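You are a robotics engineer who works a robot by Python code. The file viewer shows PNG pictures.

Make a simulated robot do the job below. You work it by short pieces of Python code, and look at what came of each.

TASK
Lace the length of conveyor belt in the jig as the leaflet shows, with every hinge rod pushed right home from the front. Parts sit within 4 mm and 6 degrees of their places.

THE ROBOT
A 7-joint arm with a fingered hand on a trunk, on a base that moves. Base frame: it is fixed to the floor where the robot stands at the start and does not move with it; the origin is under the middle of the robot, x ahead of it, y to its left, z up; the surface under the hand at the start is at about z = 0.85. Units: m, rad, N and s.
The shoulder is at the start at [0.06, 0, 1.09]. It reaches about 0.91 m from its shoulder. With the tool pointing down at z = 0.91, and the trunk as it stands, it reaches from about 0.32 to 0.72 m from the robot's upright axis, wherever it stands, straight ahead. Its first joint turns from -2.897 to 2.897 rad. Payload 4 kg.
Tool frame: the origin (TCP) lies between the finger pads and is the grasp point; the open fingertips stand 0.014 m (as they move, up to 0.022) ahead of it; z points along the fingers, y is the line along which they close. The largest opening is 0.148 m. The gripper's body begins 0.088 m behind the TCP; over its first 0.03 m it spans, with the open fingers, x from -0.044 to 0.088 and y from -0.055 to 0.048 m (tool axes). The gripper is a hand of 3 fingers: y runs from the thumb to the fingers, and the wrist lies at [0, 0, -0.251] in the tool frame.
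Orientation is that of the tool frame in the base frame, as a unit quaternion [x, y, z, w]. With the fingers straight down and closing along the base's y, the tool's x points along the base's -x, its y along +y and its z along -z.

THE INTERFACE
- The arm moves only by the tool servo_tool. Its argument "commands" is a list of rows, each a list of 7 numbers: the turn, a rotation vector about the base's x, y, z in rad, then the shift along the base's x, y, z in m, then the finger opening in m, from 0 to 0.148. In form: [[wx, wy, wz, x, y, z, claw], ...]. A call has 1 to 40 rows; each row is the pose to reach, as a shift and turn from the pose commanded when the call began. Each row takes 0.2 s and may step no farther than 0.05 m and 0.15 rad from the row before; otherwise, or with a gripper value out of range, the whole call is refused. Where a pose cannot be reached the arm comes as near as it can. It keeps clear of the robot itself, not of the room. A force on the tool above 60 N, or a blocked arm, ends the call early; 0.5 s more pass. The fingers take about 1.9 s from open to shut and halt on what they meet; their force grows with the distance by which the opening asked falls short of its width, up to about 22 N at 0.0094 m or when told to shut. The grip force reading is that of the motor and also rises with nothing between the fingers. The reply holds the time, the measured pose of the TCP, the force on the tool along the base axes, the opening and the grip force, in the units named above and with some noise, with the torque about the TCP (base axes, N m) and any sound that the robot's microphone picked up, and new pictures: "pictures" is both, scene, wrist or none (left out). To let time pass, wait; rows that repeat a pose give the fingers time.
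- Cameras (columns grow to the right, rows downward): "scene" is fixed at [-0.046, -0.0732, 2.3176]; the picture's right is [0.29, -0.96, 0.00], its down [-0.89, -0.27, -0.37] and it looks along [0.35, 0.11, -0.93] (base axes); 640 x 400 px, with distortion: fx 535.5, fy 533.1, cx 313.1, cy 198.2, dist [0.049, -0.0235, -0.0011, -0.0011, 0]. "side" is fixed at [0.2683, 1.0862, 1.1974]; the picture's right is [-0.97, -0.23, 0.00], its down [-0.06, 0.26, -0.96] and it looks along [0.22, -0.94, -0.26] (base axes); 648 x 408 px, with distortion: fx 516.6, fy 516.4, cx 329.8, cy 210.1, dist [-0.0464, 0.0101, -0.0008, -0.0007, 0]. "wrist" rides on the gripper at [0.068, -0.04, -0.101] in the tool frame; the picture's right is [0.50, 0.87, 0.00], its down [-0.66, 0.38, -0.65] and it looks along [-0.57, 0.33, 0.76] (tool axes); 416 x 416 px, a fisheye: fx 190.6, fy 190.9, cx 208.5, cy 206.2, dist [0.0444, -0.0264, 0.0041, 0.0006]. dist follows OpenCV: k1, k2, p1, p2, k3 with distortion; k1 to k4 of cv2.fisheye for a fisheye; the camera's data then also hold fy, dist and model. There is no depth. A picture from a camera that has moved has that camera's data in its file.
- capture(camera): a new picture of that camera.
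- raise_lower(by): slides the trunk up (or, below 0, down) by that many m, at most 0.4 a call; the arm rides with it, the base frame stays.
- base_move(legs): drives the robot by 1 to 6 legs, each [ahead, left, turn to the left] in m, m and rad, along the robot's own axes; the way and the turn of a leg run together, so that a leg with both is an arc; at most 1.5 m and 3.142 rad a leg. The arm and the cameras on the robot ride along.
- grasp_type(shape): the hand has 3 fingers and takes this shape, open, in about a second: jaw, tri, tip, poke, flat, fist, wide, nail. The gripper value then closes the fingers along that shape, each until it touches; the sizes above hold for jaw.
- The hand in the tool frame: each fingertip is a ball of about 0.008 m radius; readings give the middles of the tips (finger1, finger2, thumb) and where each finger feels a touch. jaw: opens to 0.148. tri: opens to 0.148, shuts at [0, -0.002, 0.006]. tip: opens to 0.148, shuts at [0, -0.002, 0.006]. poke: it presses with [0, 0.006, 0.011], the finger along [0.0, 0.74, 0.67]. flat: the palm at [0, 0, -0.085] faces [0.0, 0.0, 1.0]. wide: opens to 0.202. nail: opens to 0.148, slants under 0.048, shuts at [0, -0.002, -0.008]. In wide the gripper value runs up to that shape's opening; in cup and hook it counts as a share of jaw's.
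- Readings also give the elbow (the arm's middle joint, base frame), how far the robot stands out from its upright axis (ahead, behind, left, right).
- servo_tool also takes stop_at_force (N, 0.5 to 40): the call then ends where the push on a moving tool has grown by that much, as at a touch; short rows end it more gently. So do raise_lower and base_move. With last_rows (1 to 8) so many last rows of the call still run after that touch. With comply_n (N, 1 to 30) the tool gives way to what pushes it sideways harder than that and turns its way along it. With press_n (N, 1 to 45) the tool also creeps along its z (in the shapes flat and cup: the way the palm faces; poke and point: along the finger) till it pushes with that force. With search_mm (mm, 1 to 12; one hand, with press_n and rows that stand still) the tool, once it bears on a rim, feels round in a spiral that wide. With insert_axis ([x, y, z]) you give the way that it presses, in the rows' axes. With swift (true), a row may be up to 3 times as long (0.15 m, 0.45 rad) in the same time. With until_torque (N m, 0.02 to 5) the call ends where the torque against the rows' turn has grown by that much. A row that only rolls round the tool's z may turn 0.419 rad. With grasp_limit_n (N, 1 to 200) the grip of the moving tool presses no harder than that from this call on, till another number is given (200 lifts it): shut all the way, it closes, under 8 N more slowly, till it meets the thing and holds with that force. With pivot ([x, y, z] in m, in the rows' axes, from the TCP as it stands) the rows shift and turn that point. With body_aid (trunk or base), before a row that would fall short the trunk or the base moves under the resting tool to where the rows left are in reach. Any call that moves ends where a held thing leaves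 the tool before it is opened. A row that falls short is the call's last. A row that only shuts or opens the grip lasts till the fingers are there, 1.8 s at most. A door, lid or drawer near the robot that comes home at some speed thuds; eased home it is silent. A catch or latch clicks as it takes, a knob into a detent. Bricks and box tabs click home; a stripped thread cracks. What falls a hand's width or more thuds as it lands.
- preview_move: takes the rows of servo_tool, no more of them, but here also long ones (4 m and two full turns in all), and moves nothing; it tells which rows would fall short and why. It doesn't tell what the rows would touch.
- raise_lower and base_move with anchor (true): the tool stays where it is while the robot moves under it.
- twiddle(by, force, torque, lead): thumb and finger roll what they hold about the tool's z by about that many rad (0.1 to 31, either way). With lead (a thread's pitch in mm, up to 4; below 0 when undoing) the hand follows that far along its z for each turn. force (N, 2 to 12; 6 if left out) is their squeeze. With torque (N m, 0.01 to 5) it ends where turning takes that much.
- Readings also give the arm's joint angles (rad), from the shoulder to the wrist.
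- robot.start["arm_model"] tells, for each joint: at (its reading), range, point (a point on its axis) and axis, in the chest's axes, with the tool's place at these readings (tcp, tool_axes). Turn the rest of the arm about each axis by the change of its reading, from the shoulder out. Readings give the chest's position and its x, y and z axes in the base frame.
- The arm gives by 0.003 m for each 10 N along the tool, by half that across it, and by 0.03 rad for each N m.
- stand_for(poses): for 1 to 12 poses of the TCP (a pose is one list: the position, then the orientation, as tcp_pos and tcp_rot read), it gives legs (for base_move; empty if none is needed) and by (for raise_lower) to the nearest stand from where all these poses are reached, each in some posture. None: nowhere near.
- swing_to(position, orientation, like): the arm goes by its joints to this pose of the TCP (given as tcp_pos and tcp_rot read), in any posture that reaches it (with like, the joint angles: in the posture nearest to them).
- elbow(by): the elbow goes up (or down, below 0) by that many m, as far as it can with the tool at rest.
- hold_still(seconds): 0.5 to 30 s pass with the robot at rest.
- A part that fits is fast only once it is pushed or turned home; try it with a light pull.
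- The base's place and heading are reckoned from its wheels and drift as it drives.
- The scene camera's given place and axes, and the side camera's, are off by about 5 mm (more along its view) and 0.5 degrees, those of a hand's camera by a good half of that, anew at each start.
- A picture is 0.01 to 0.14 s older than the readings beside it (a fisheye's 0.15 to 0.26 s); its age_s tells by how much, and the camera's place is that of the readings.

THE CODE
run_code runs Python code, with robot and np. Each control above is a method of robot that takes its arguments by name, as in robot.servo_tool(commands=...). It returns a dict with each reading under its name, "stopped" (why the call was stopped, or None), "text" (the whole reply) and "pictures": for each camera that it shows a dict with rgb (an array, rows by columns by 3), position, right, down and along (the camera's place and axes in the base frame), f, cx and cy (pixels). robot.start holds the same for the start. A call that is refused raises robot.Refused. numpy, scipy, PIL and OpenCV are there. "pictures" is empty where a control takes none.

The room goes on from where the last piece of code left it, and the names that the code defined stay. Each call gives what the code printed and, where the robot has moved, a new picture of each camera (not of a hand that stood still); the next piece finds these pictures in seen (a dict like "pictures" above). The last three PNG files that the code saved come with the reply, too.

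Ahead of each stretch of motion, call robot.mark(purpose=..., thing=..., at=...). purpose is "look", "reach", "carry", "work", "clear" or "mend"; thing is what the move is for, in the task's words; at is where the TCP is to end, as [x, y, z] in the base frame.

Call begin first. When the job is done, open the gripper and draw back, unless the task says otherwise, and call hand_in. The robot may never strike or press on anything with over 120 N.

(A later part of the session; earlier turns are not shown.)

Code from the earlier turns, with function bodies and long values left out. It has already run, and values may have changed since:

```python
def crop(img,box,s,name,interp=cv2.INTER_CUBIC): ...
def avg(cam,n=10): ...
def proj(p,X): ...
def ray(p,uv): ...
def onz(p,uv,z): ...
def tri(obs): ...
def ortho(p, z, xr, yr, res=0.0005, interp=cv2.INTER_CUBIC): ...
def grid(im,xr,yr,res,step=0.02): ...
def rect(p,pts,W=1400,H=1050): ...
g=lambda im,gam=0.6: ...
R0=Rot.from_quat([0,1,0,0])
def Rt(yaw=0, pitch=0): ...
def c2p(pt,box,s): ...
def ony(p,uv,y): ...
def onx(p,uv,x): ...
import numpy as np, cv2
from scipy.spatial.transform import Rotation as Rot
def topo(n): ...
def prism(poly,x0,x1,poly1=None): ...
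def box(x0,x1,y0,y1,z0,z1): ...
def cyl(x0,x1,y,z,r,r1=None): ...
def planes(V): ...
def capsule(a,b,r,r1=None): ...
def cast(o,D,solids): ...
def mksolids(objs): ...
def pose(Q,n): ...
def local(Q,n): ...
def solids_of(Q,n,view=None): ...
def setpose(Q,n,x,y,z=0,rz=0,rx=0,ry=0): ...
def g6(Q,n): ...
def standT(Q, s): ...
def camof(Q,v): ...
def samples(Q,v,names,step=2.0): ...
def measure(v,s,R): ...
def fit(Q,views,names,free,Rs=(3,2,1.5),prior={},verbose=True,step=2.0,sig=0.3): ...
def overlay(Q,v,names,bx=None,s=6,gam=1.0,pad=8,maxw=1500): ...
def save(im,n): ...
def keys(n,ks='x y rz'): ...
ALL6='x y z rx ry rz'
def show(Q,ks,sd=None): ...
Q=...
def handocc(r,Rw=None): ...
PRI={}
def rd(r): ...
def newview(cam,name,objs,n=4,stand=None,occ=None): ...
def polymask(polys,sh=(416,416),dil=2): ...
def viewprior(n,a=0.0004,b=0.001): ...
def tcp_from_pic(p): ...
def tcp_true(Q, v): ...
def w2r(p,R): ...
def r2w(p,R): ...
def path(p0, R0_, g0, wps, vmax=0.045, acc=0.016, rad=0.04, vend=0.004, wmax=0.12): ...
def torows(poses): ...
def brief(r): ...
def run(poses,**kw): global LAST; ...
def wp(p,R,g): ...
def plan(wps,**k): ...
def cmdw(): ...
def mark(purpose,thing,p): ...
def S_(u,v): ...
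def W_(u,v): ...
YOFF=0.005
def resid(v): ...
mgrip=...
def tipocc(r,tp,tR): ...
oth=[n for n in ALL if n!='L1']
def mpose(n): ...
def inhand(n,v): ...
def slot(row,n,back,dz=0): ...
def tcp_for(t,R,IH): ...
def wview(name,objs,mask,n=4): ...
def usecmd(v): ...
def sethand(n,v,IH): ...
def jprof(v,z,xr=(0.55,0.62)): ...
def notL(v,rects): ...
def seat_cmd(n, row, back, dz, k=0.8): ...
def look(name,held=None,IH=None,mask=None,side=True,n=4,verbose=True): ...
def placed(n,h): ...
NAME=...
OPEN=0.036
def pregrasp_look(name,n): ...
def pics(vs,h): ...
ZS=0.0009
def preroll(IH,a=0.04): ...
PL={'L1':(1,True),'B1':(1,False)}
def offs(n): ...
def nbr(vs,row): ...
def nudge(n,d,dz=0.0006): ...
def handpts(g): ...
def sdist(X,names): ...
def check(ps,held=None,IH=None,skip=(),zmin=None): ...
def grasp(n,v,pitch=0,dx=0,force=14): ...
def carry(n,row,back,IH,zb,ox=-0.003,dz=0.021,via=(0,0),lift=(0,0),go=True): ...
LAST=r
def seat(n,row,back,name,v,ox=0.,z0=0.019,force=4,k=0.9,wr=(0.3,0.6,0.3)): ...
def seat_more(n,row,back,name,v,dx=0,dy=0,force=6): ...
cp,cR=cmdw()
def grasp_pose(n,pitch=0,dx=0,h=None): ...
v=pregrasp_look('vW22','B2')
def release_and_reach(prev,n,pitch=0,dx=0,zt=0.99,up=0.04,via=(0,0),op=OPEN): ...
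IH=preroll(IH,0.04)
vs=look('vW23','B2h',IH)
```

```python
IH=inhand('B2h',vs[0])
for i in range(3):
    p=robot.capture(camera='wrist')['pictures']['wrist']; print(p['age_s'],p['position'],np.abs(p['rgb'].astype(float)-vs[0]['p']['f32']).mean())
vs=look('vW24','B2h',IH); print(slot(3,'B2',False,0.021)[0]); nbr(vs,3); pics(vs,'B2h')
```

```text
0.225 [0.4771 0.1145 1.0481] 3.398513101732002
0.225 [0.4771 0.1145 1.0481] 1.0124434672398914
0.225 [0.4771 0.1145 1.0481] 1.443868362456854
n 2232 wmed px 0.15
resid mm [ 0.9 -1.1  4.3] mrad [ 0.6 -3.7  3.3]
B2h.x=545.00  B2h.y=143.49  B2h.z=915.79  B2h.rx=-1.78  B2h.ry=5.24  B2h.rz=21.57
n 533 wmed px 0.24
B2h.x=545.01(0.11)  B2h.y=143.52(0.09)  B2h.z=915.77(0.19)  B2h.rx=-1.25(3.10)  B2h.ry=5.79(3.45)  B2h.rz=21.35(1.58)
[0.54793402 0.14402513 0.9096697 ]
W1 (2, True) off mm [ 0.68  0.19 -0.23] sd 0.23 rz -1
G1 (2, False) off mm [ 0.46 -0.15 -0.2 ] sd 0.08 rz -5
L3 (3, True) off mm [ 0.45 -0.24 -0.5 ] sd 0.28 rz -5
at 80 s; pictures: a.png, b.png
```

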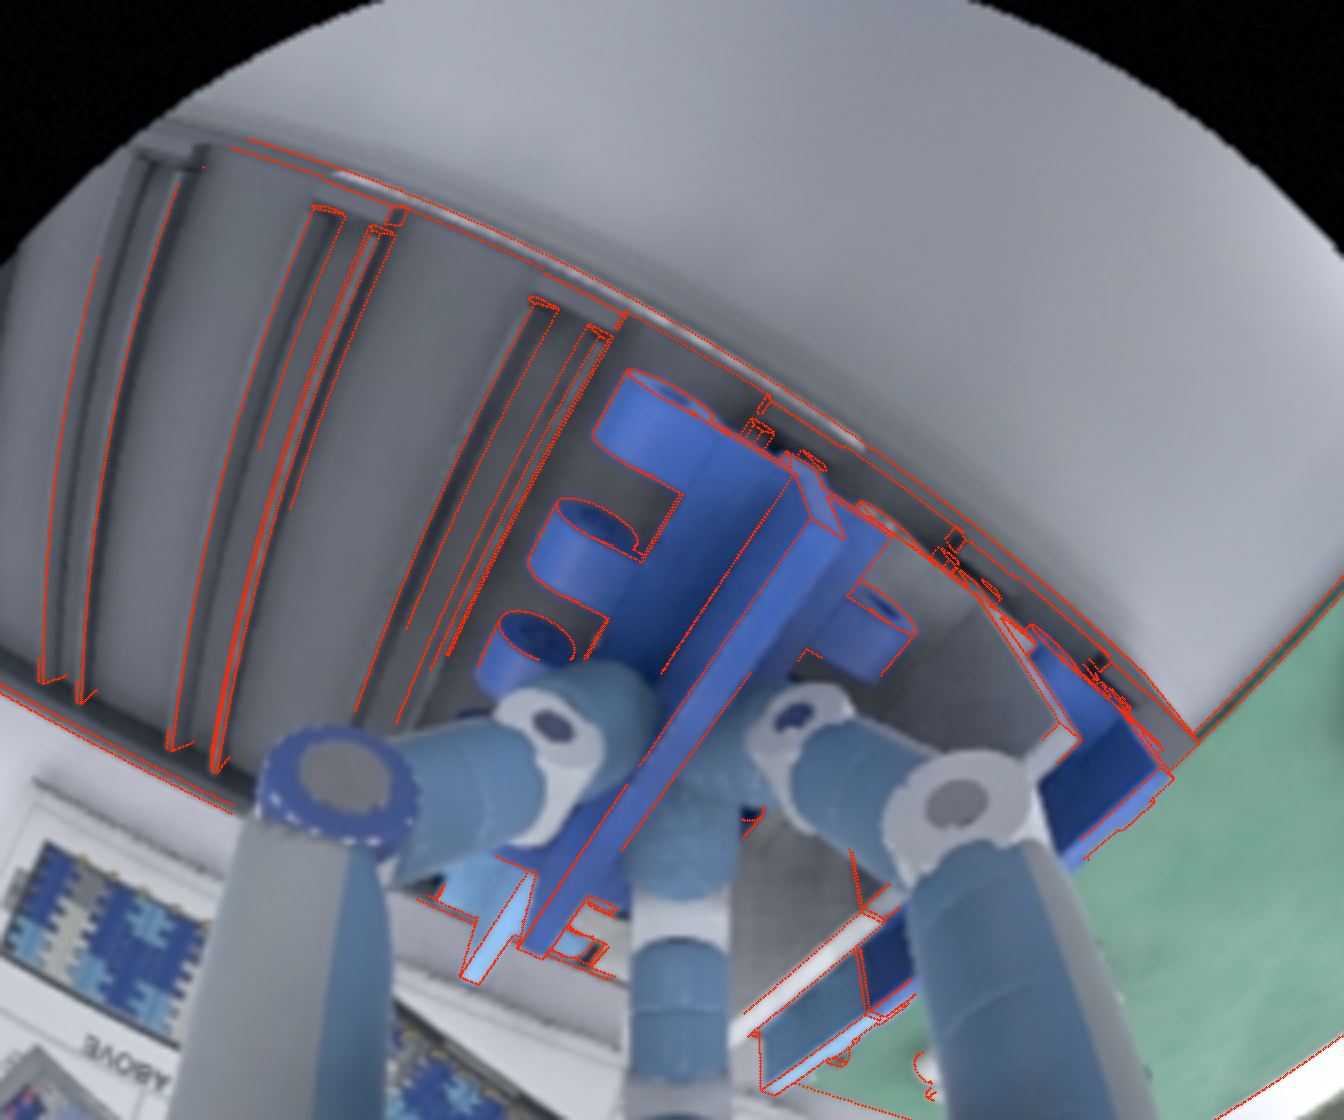

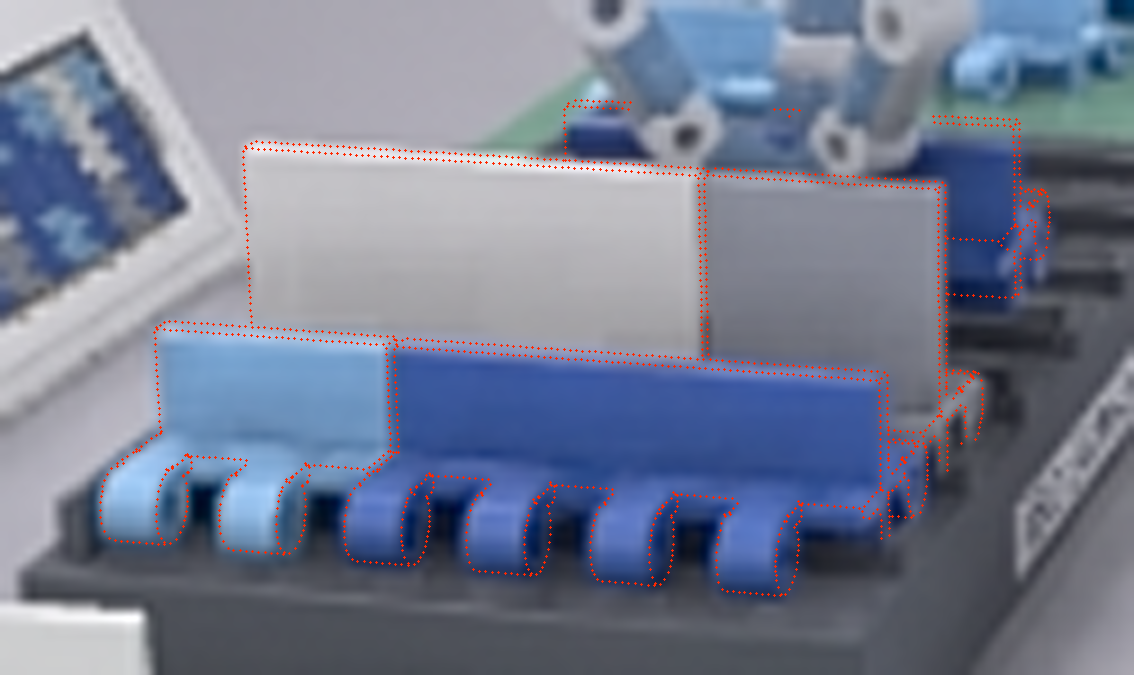

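```python
r=robot.hold_still(seconds=0.5); LAST=r; brief(r)
vs=look('vW25','B2h',IH); print(slot(3,'B2',False,0.021)[0]); nbr(vs,3); pics(vs,'B2h')
```

```text
t=80.1 stop: None tcp [0.5452, 0.1527, 0.9457] F [0.2, -0.3, -0.8] T [0.0, 0.0, -0.03] w 0.0081 gf 13.6 tips [[0.0044, 0.0038, 0.0058], [-0.0051, 0.0041, 0.0048], [-0.0004, -0.0125, 0.0045]]
   | mean force: [-0.04, 0.2, -0.66]
   | touch: [-, -, [0.0001, -0.0084, 0.0049]]
n 2221 wmed px 0.14
resid mm [ 1.2 -0.7  0.6] mrad [ 1.1 -5.9  3.1]
B2h.x=545.36  B2h.y=143.87  B2h.z=912.08  B2h.rx=-1.37  B2h.ry=2.95  B2h.rz=21.37
n 537 wmed px 0.25
B2h.x=545.42(0.10)  B2h.y=143.88(0.09)  B2h.z=912.16(0.17)  B2h.rx=-0.17(3.05)  B2h.ry=0.59(3.18)  B2h.rz=20.41(1.60)
[0.54793402 0.14402513 0.9096697 ]
W1 (2, True) off mm [ 0.68  0.14 -0.23] sd 0.25 rz -1
G1 (2, False) off mm [ 0.48 -0.15 -0.2 ] sd 0.07 rz -4
L3 (3, True) off mm [ 0.46 -0.25 -0.5 ] sd 0.25 rz -6
at 80 s; pictures: scene, wrist, side, a.png, b.png
```

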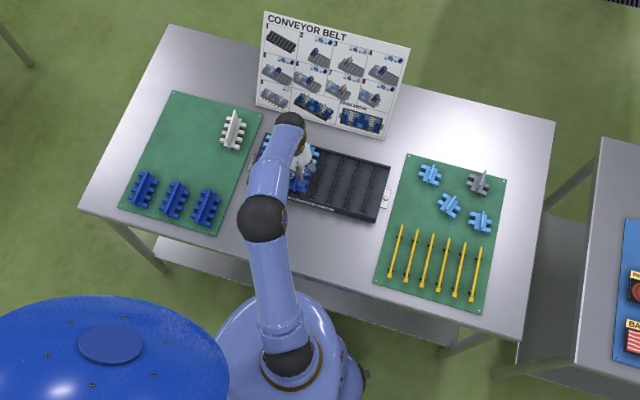

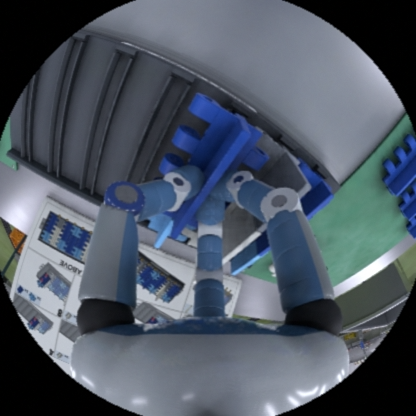

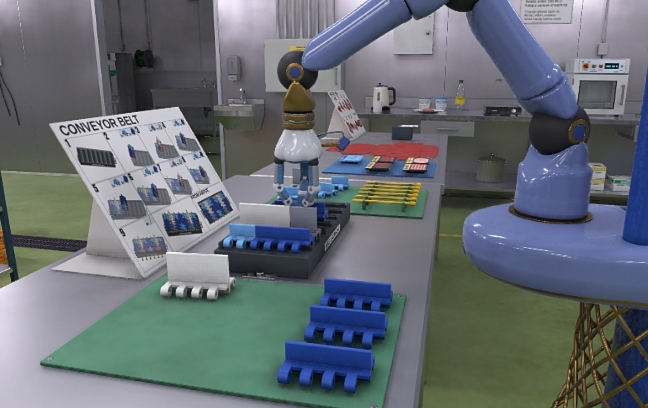

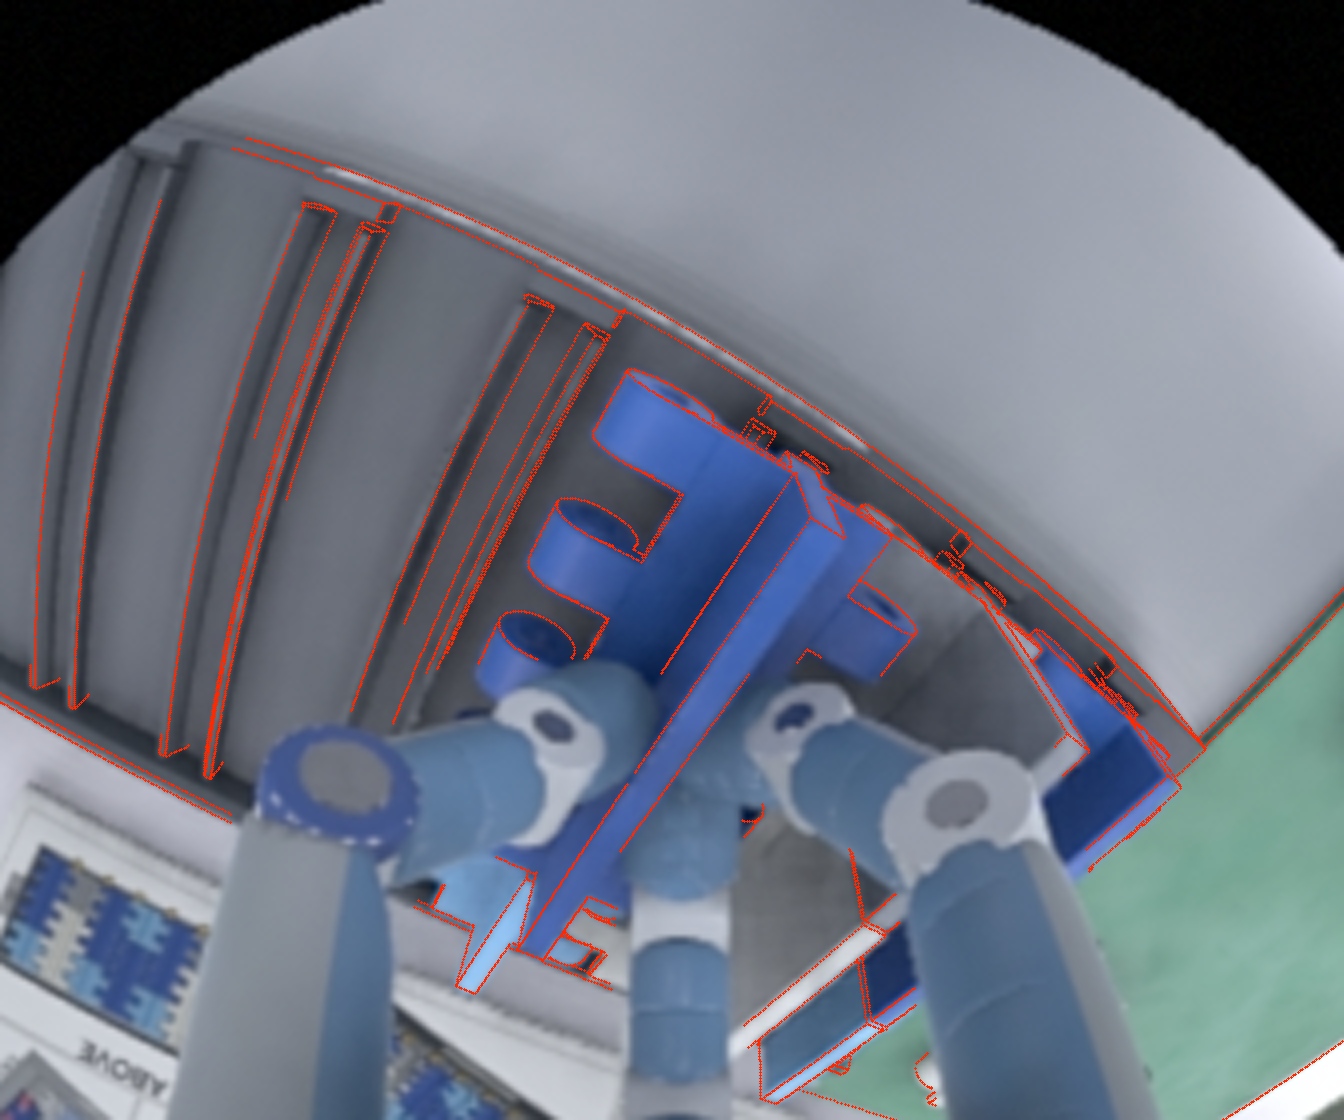

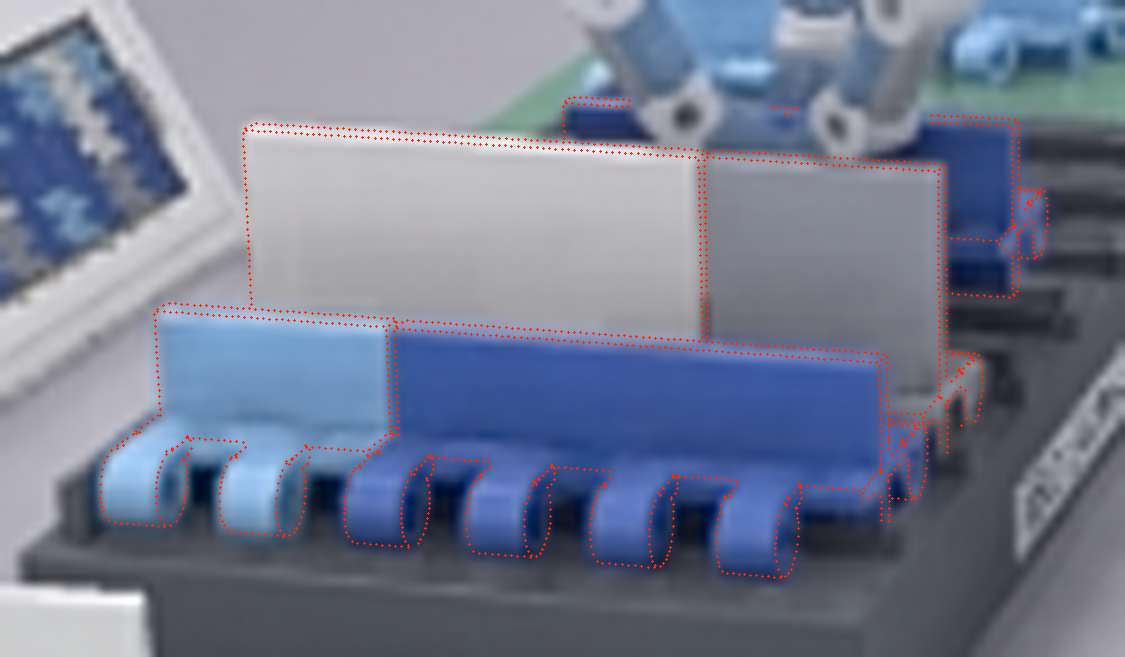

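```python
def carry(n,row,back,IH,zb,ox=-0.003,dz=0.020,via=(0,0),lift=(0,0),go=True):
    cp,cR=cmdw(); t,R=slot(row,n,back,dz); hp,hR=tcp_for(t+[ox,0,0],R,IH)
    hh=hp[2]-t[2]; zt=zb+hh
    ps=plan([wp([cp[0]+lift[0],cp[1]+lift[1],zt],cR,0),wp([hp[0]+via[0],hp[1]+via[1],zt],hR,0),wp(hp,hR,0)],rad=0.03)
    c=check(ps,n+'h',IH); pv=robot.preview_move(commands=torows(ps))['text'].split('\n')[0]; print(pv)
    if not go: return
    assert c>0.002 and 'every row' in pv
    mark('carry',NAME[n[0]],hp-[ox,0,dz]); return run(ps+ps[-1:])
vs=seat('B2',3,False,'vW26',vs[0],ox=0.0003,force=5,wr=(0.7,0.8,0.5))
```

```text
t=81.8 stop: None tcp [0.5493, 0.153, 0.9242] F [1.3, 0.9, 2.7] T [-0.01, 0.02, 0.01] w 0.0082 gf 14.0 tips [[0.0044, 0.0038, 0.0058], [-0.0051, 0.0041, 0.0048], [-0.0004, -0.0125, 0.0045]]
   | touch: [-, -, [0.0003, -0.0077, 0.0044]]
   | joints allow a turn about the tool's z of: [5.061, -2.443]
resid mm [ 0.4 -0.5  2.6] mrad [ 0.7 -5.4  3. ]
B2h.x=547.83  B2h.y=144.17  B2h.z=889.93  B2h.rx=-0.28  B2h.ry=0.67  B2h.rz=-2.33
B2h.x=548.01(0.11)  B2h.y=144.25(0.10)  B2h.z=890.14(0.18)  B2h.rx=3.31(3.31)  B2h.ry=-6.07(3.42)  B2h.rz=-2.97(1.85)
OFF mm [0.1 0.2 0.6] mrad [ 3. -6. -1.]
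at 82 s; pictures: scene, wrist, side, a.png, b.png
```

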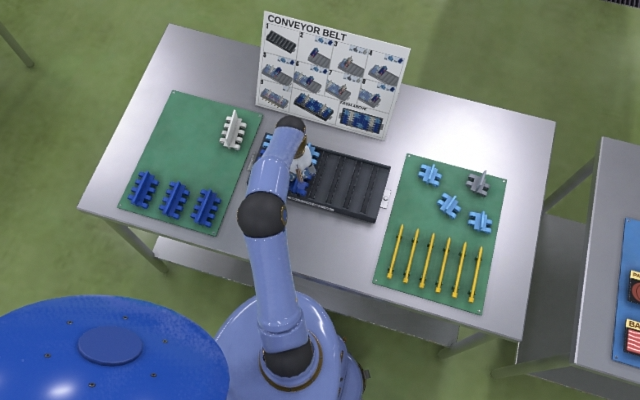

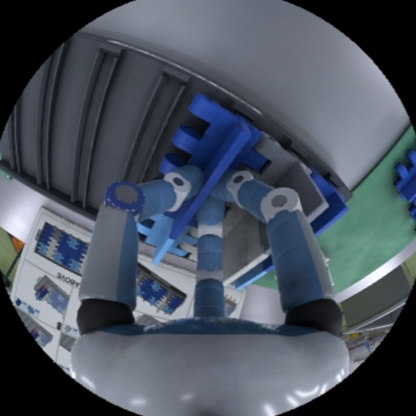

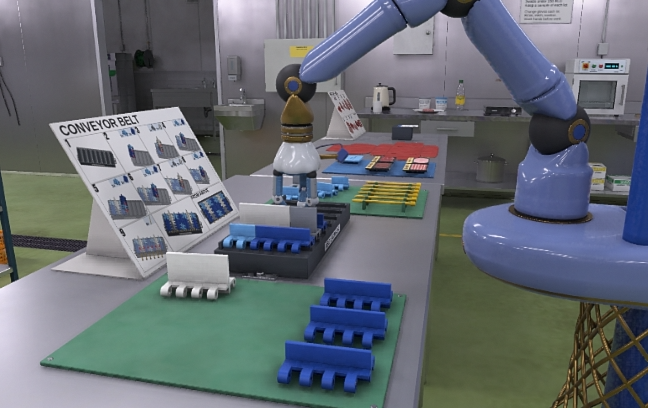

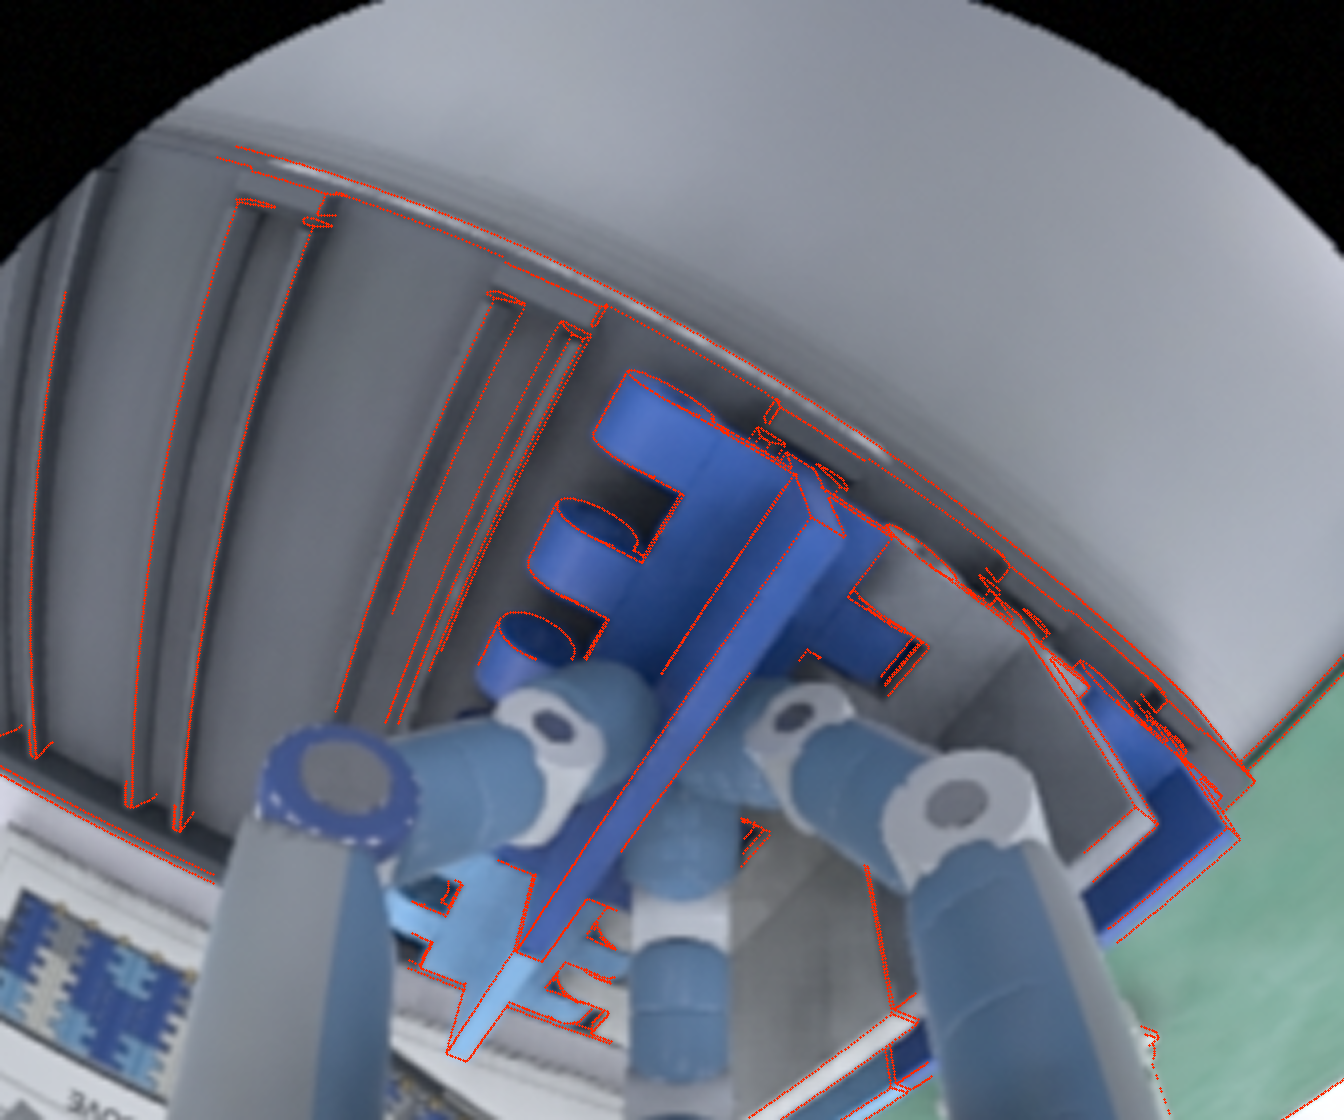

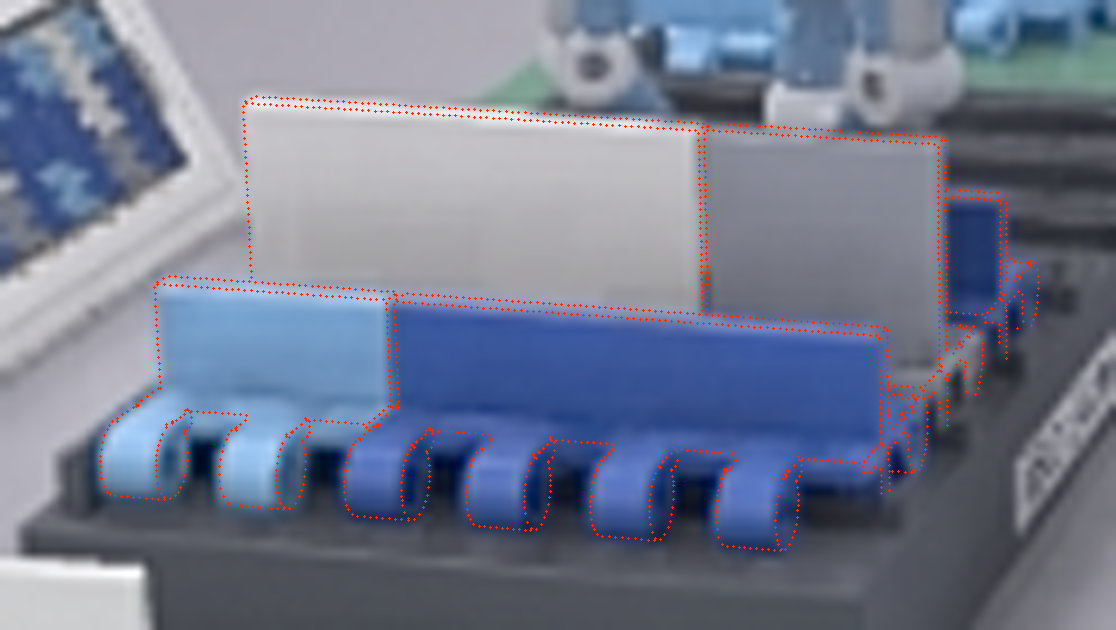

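```python
placed('B2','B2h'); PL['B2']=(3,False)
release_and_reach('B2','B3',pitch=0.10,zt=1.0,via=(0,-0.025))
v=pregrasp_look('vW27','B3')
```

```text
clear: hand -1.2 mm (G1) 1 rows
t=83.2 stop: None tcp [0.548, 0.1508, 0.9225] F [-0.8, -0.1, 0.1] T [-0.02, -0.01, 0.04] w 0.0372 gf 0.0 tips [[0.0232, 0.0134, 0.0063], [-0.0227, 0.013, 0.007], [-0.0005, -0.0255, 0.0057]]
   | mean force: [-0.14, 0.6, 1.22]
   | joints allow a turn about the tool's z of: [5.061, -2.443]
clear: hand 0.0 mm (B2) 17 rows
every row is in reach
t=87.0 stop: None tcp [0.3891, 0.579, 0.934] F [0.6, -0.3, 0.2] T [0.0, -0.02, -0.03] w 0.0371 gf 0.1 tips [[0.0232, 0.0134, 0.0063], [-0.0227, 0.013, 0.007], [-0.0005, -0.0255, 0.0057]]
   | joints allow a turn about the tool's z of: [3.665, -2.618]
n 1283 wmed px 0.22
resid mm [-1.4 -0.1  1.6] mrad [-0.1 -2.2 -0.3]
B3.x=389.18  B3.y=572.55  B3.rz=-0.30
n 508 wmed px 0.14
B3.x=389.29(0.05)  B3.y=572.64(0.05)  B3.rz=-1.90(1.40)
at 87 s; pictures: scene, wrist, side, a.png
```

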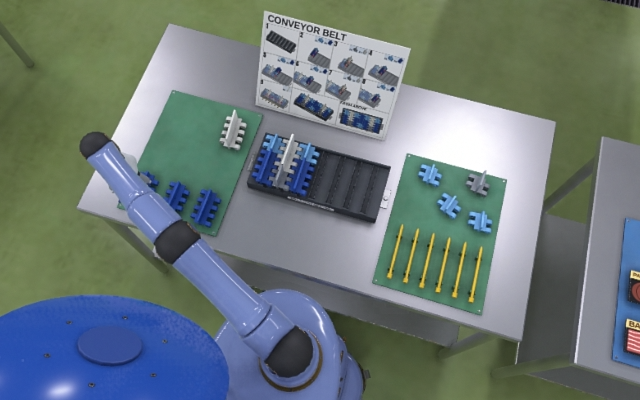

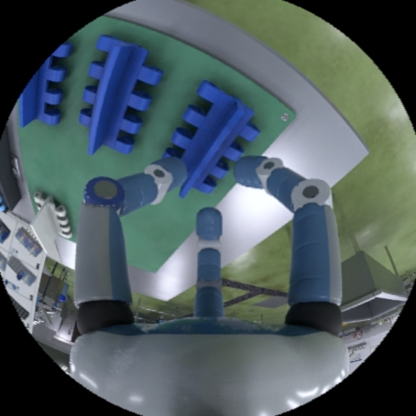

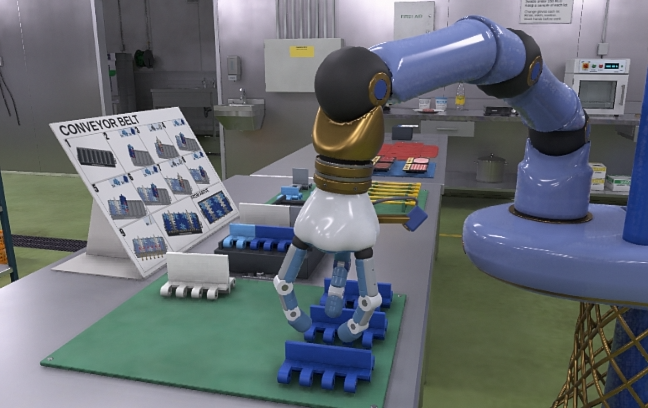

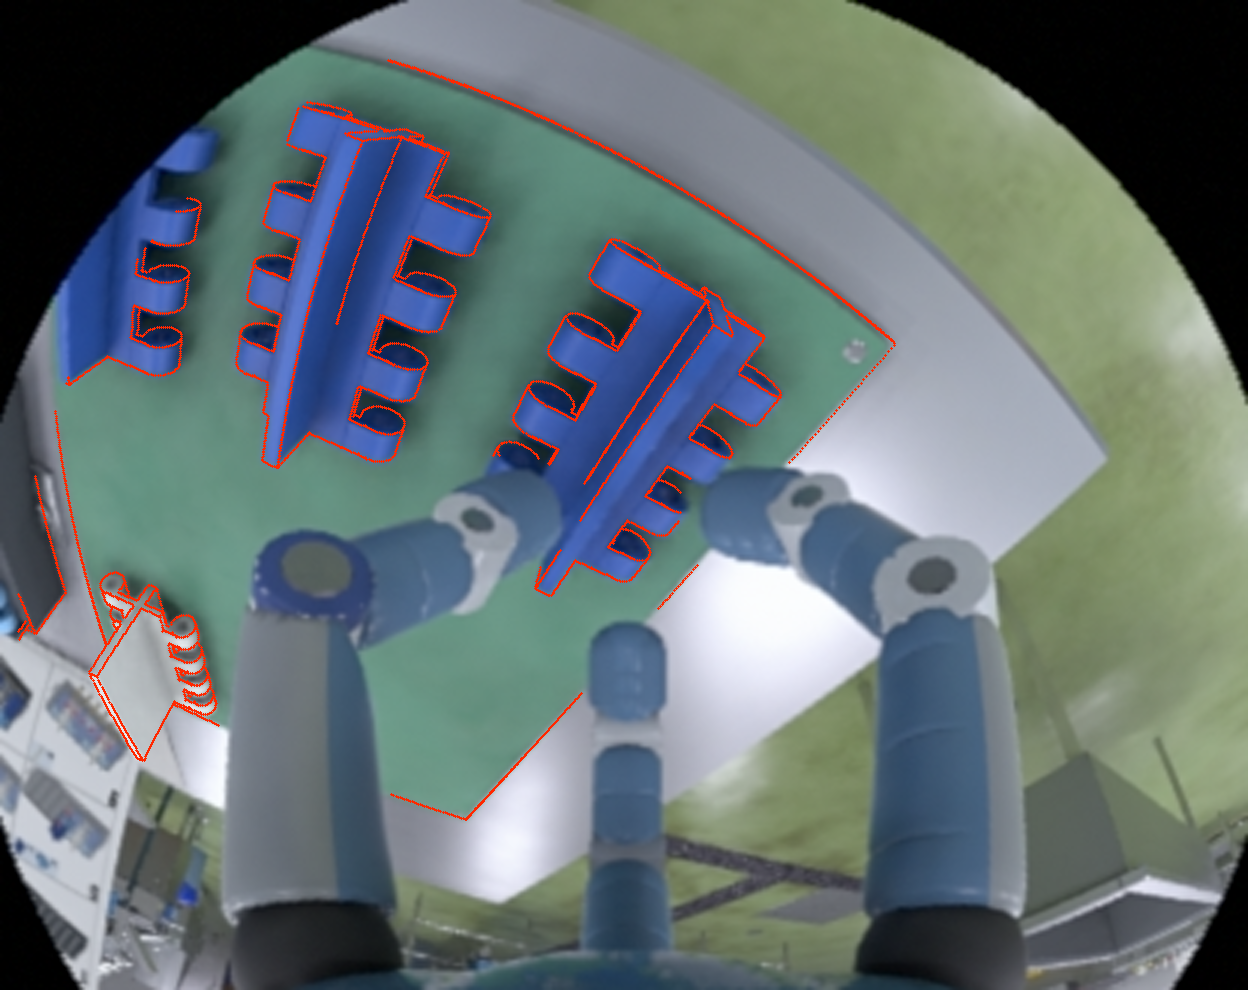

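```python
def grasp(n,v,pitch=0,dx=0,force=14):
    ep,eR=resid(v); gp,gR=grasp_pose(n,pitch,dx); gp=gp-ep*[0.5,0.7,0]
    ps=plan([wp(gp,gR,OPEN)],acc=0.016); assert check(ps,skip=[n])>0.002
    ps+=[(ps[-1][0],ps[-1][1],0.0)]*2
    mark('reach',NAME[n[0]],gp); r=run(ps,grasp_limit_n=force)
    oth.remove(n); h=n+'h'; setpose(Q,h,Q[n+'.x'],Q[n+'.y'],Q['tz']+Q['mt'],Q[n+'.rz'])
    v=wview('g'+n,oth+[h],mgrip,3); fit(Q,[v],oth,viewprior('g'+n,0.0015,0.005),Rs=(4,3,2),prior=PRI,verbose=False); v['occ']=tipocc(LAST,*tcp_true(Q,v))
    sd=fit(Q,[v],[h],keys(h),Rs=(3,2,1.5)); IH=inhand(h,v); print('in hand mm',(IH[0]*1e3).round(1),'mrad',((IH[1]*R0.inv()).as_rotvec()*1e3).round(0))
    assert 0.004<LAST['gripper_width']<0.011 and LAST['grasp_force']>8
    return IH
IH=preroll(grasp('B3',v,pitch=0.10),0.04)
carry('B3',4,True,IH,zb=0.972,ox=-0.003,via=(0,-0.002),lift=(0,-0.02))
vs=look('vW28','B3h',IH); print(slot(4,'B3',True,0.020)[0]); nbr(vs,4); pics(vs[:1],'B3h')
```

```text
clear: hand 18.4 mm (ML) 4 rows
t=89.9 stop: None tcp [0.3906, 0.5809, 0.8924] F [0.7, 0.5, 0.3] T [-0.01, 0.02, 0.01] w 0.0085 gf 14.0 tips [[0.0073, 0.0039, 0.0045], [-0.0065, 0.0041, 0.0049], [0.0002, -0.0137, 0.0059]]
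   | mean force: [0.43, -0.02, 0.48]
   | touch: [-, [-0.0034, -0.0006, 0.0055], [0.0007, -0.0079, 0.006]]
   | joints allow a turn about the tool's z of: [3.665, -2.618]
n 441 wmed px 0.38
in hand mm [ 4.6 -5.  37.7] mrad [-5. 95.  3.]
clear: hand 23.9 mm (B2), part 2.9 mm (B2 at [0.583 0.119 0.91 ]) 20 rows
every row is in reach
t=94.4 stop: None tcp [0.5983, 0.1016, 0.947] F [0.2, -0.3, 0.1] T [0.0, -0.03, -0.04] w 0.0075 gf 13.8 tips [[0.0058, 0.0042, 0.0042], [-0.0051, 0.0026, 0.0047], [-0.0003, -0.0135, 0.0055]]
   | touch: [-, -, [0.0, -0.0084, 0.0057]]
   | joints allow a turn about the tool's z of: [5.061, -2.269]
n 2862 wmed px 0.23
resid mm [ 0.1  0.  -0.4] mrad [ 2.  -5.3  0. ]
B3h.x=595.95  B3h.y=93.23  B3h.z=908.26  B3h.rx=1.96  B3h.ry=-5.29  B3h.rz=-2.26
n 491 wmed px 0.25
B3h.x=595.72(0.12)  B3h.y=93.41(0.09)  B3h.z=910.44(0.18)  B3h.rx=0.20(3.28)  B3h.ry=-5.71(3.55)  B3h.rz=-11.46(1.67)
[0.59861735 0.09310872 0.9086697 ]
L3 (3, True) off mm [ 0.72 -0.37 -0.5 ] sd 0.27 rz -7
B2 (3, False) off mm [ 0.31 -0.88  0.57] sd 0.06 rz -2
at 94 s; pictures: scene, wrist, side, a.png
```

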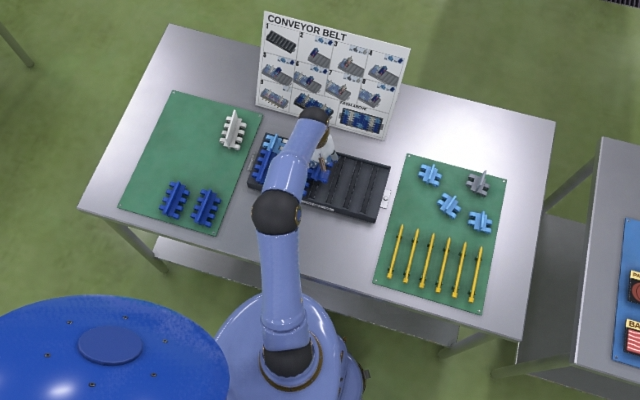

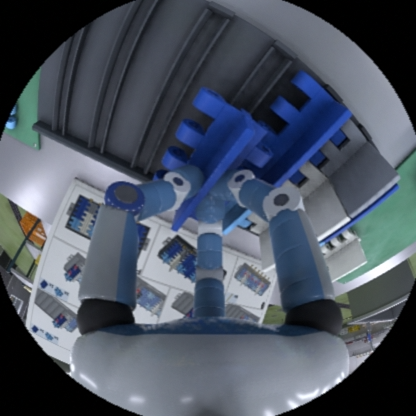

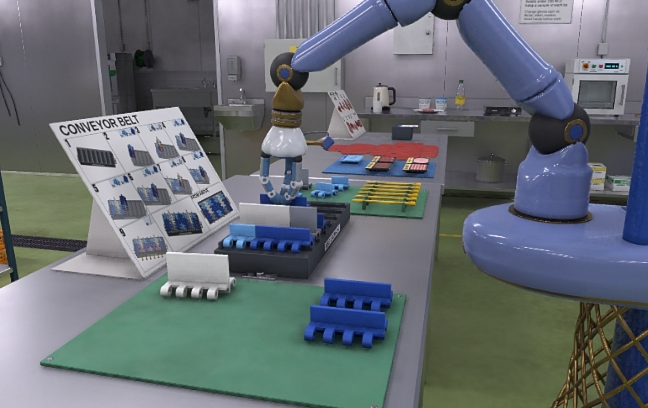

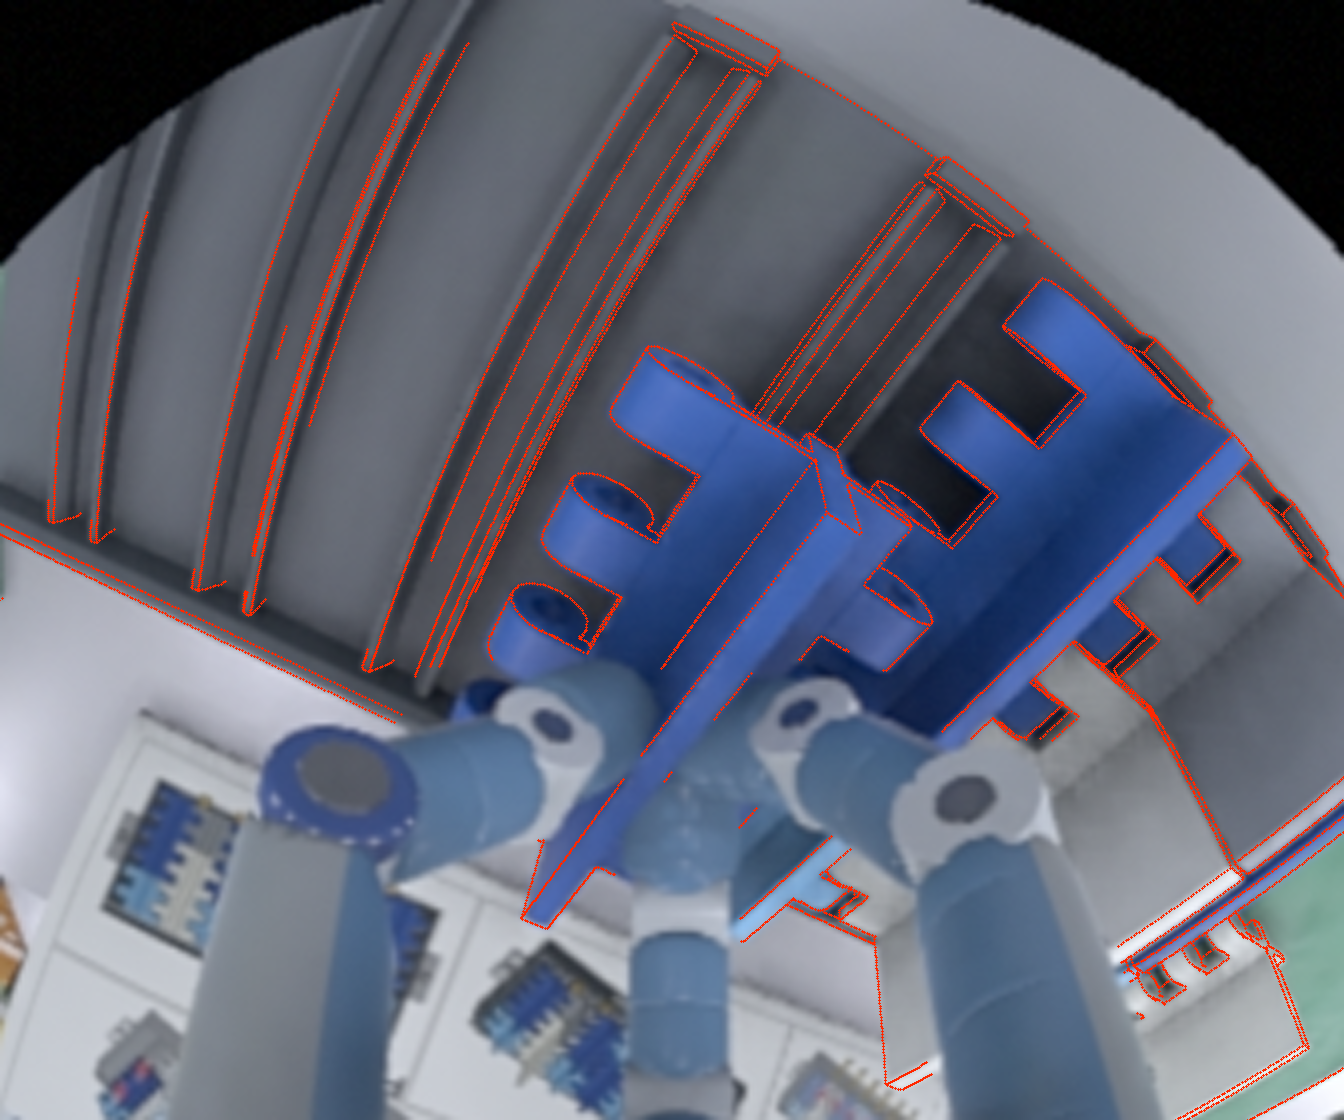

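```python
def placed(n,h,row,back):
    for k in ALL6.split(): Q[n+'.'+k]=Q[h+'.'+k]
    Q[n+'.onmat']=0; Q[n+'.rx']=0.;Q[n+'.ry']=0.; Q[n+'.z']=slot(row,n,back,ZS)[0][2]; PL[n]=(row,back)
    if n not in oth: oth.append(n)
for n in PL: Q[n+'.z']=slot(1,n,True,ZS)[0][2]
nbr(vs,4)
vs=seat('B3',4,True,'vW29',vs[0],ox=0.0003,force=5,wr=(0.7,0.8,0.5))
```

```text
L3 (3, True) off mm [ 0.6 -0.7  0. ] sd 0.26 rz -7
B2 (3, False) off mm [ 0.37 -0.63  0.  ] sd 0.06 rz -3
t=96.1 stop: None tcp [0.6019, 0.1013, 0.9251] F [0.4, 1.5, 1.2] T [-0.01, 0.01, -0.02] w 0.0075 gf 13.6 tips [[0.0058, 0.0042, 0.0042], [-0.0051, 0.0026, 0.0047], [-0.0003, -0.0135, 0.0055]]
   | touch: [-, -, [0.0001, -0.0078, 0.0045]]
   | joints allow a turn about the tool's z of: [5.061, -2.269]
resid mm [-0.3  0.1  1.5] mrad [ 0.6 -1.4  2.2]
B3h.x=598.44  B3h.y=93.13  B3h.z=889.32  B3h.rx=-1.37  B3h.ry=3.26  B3h.rz=-0.10
B3h.x=598.43(0.12)  B3h.y=93.16(0.09)  B3h.z=889.29(0.19)  B3h.rx=-0.54(3.19)  B3h.ry=5.81(3.93)  B3h.rz=-0.39(1.68)
OFF mm [-0.2  0.  -0.3] mrad [-1.  6.  2.]
at 96 s; pictures: scene, wrist, side, a.png, b.png
```

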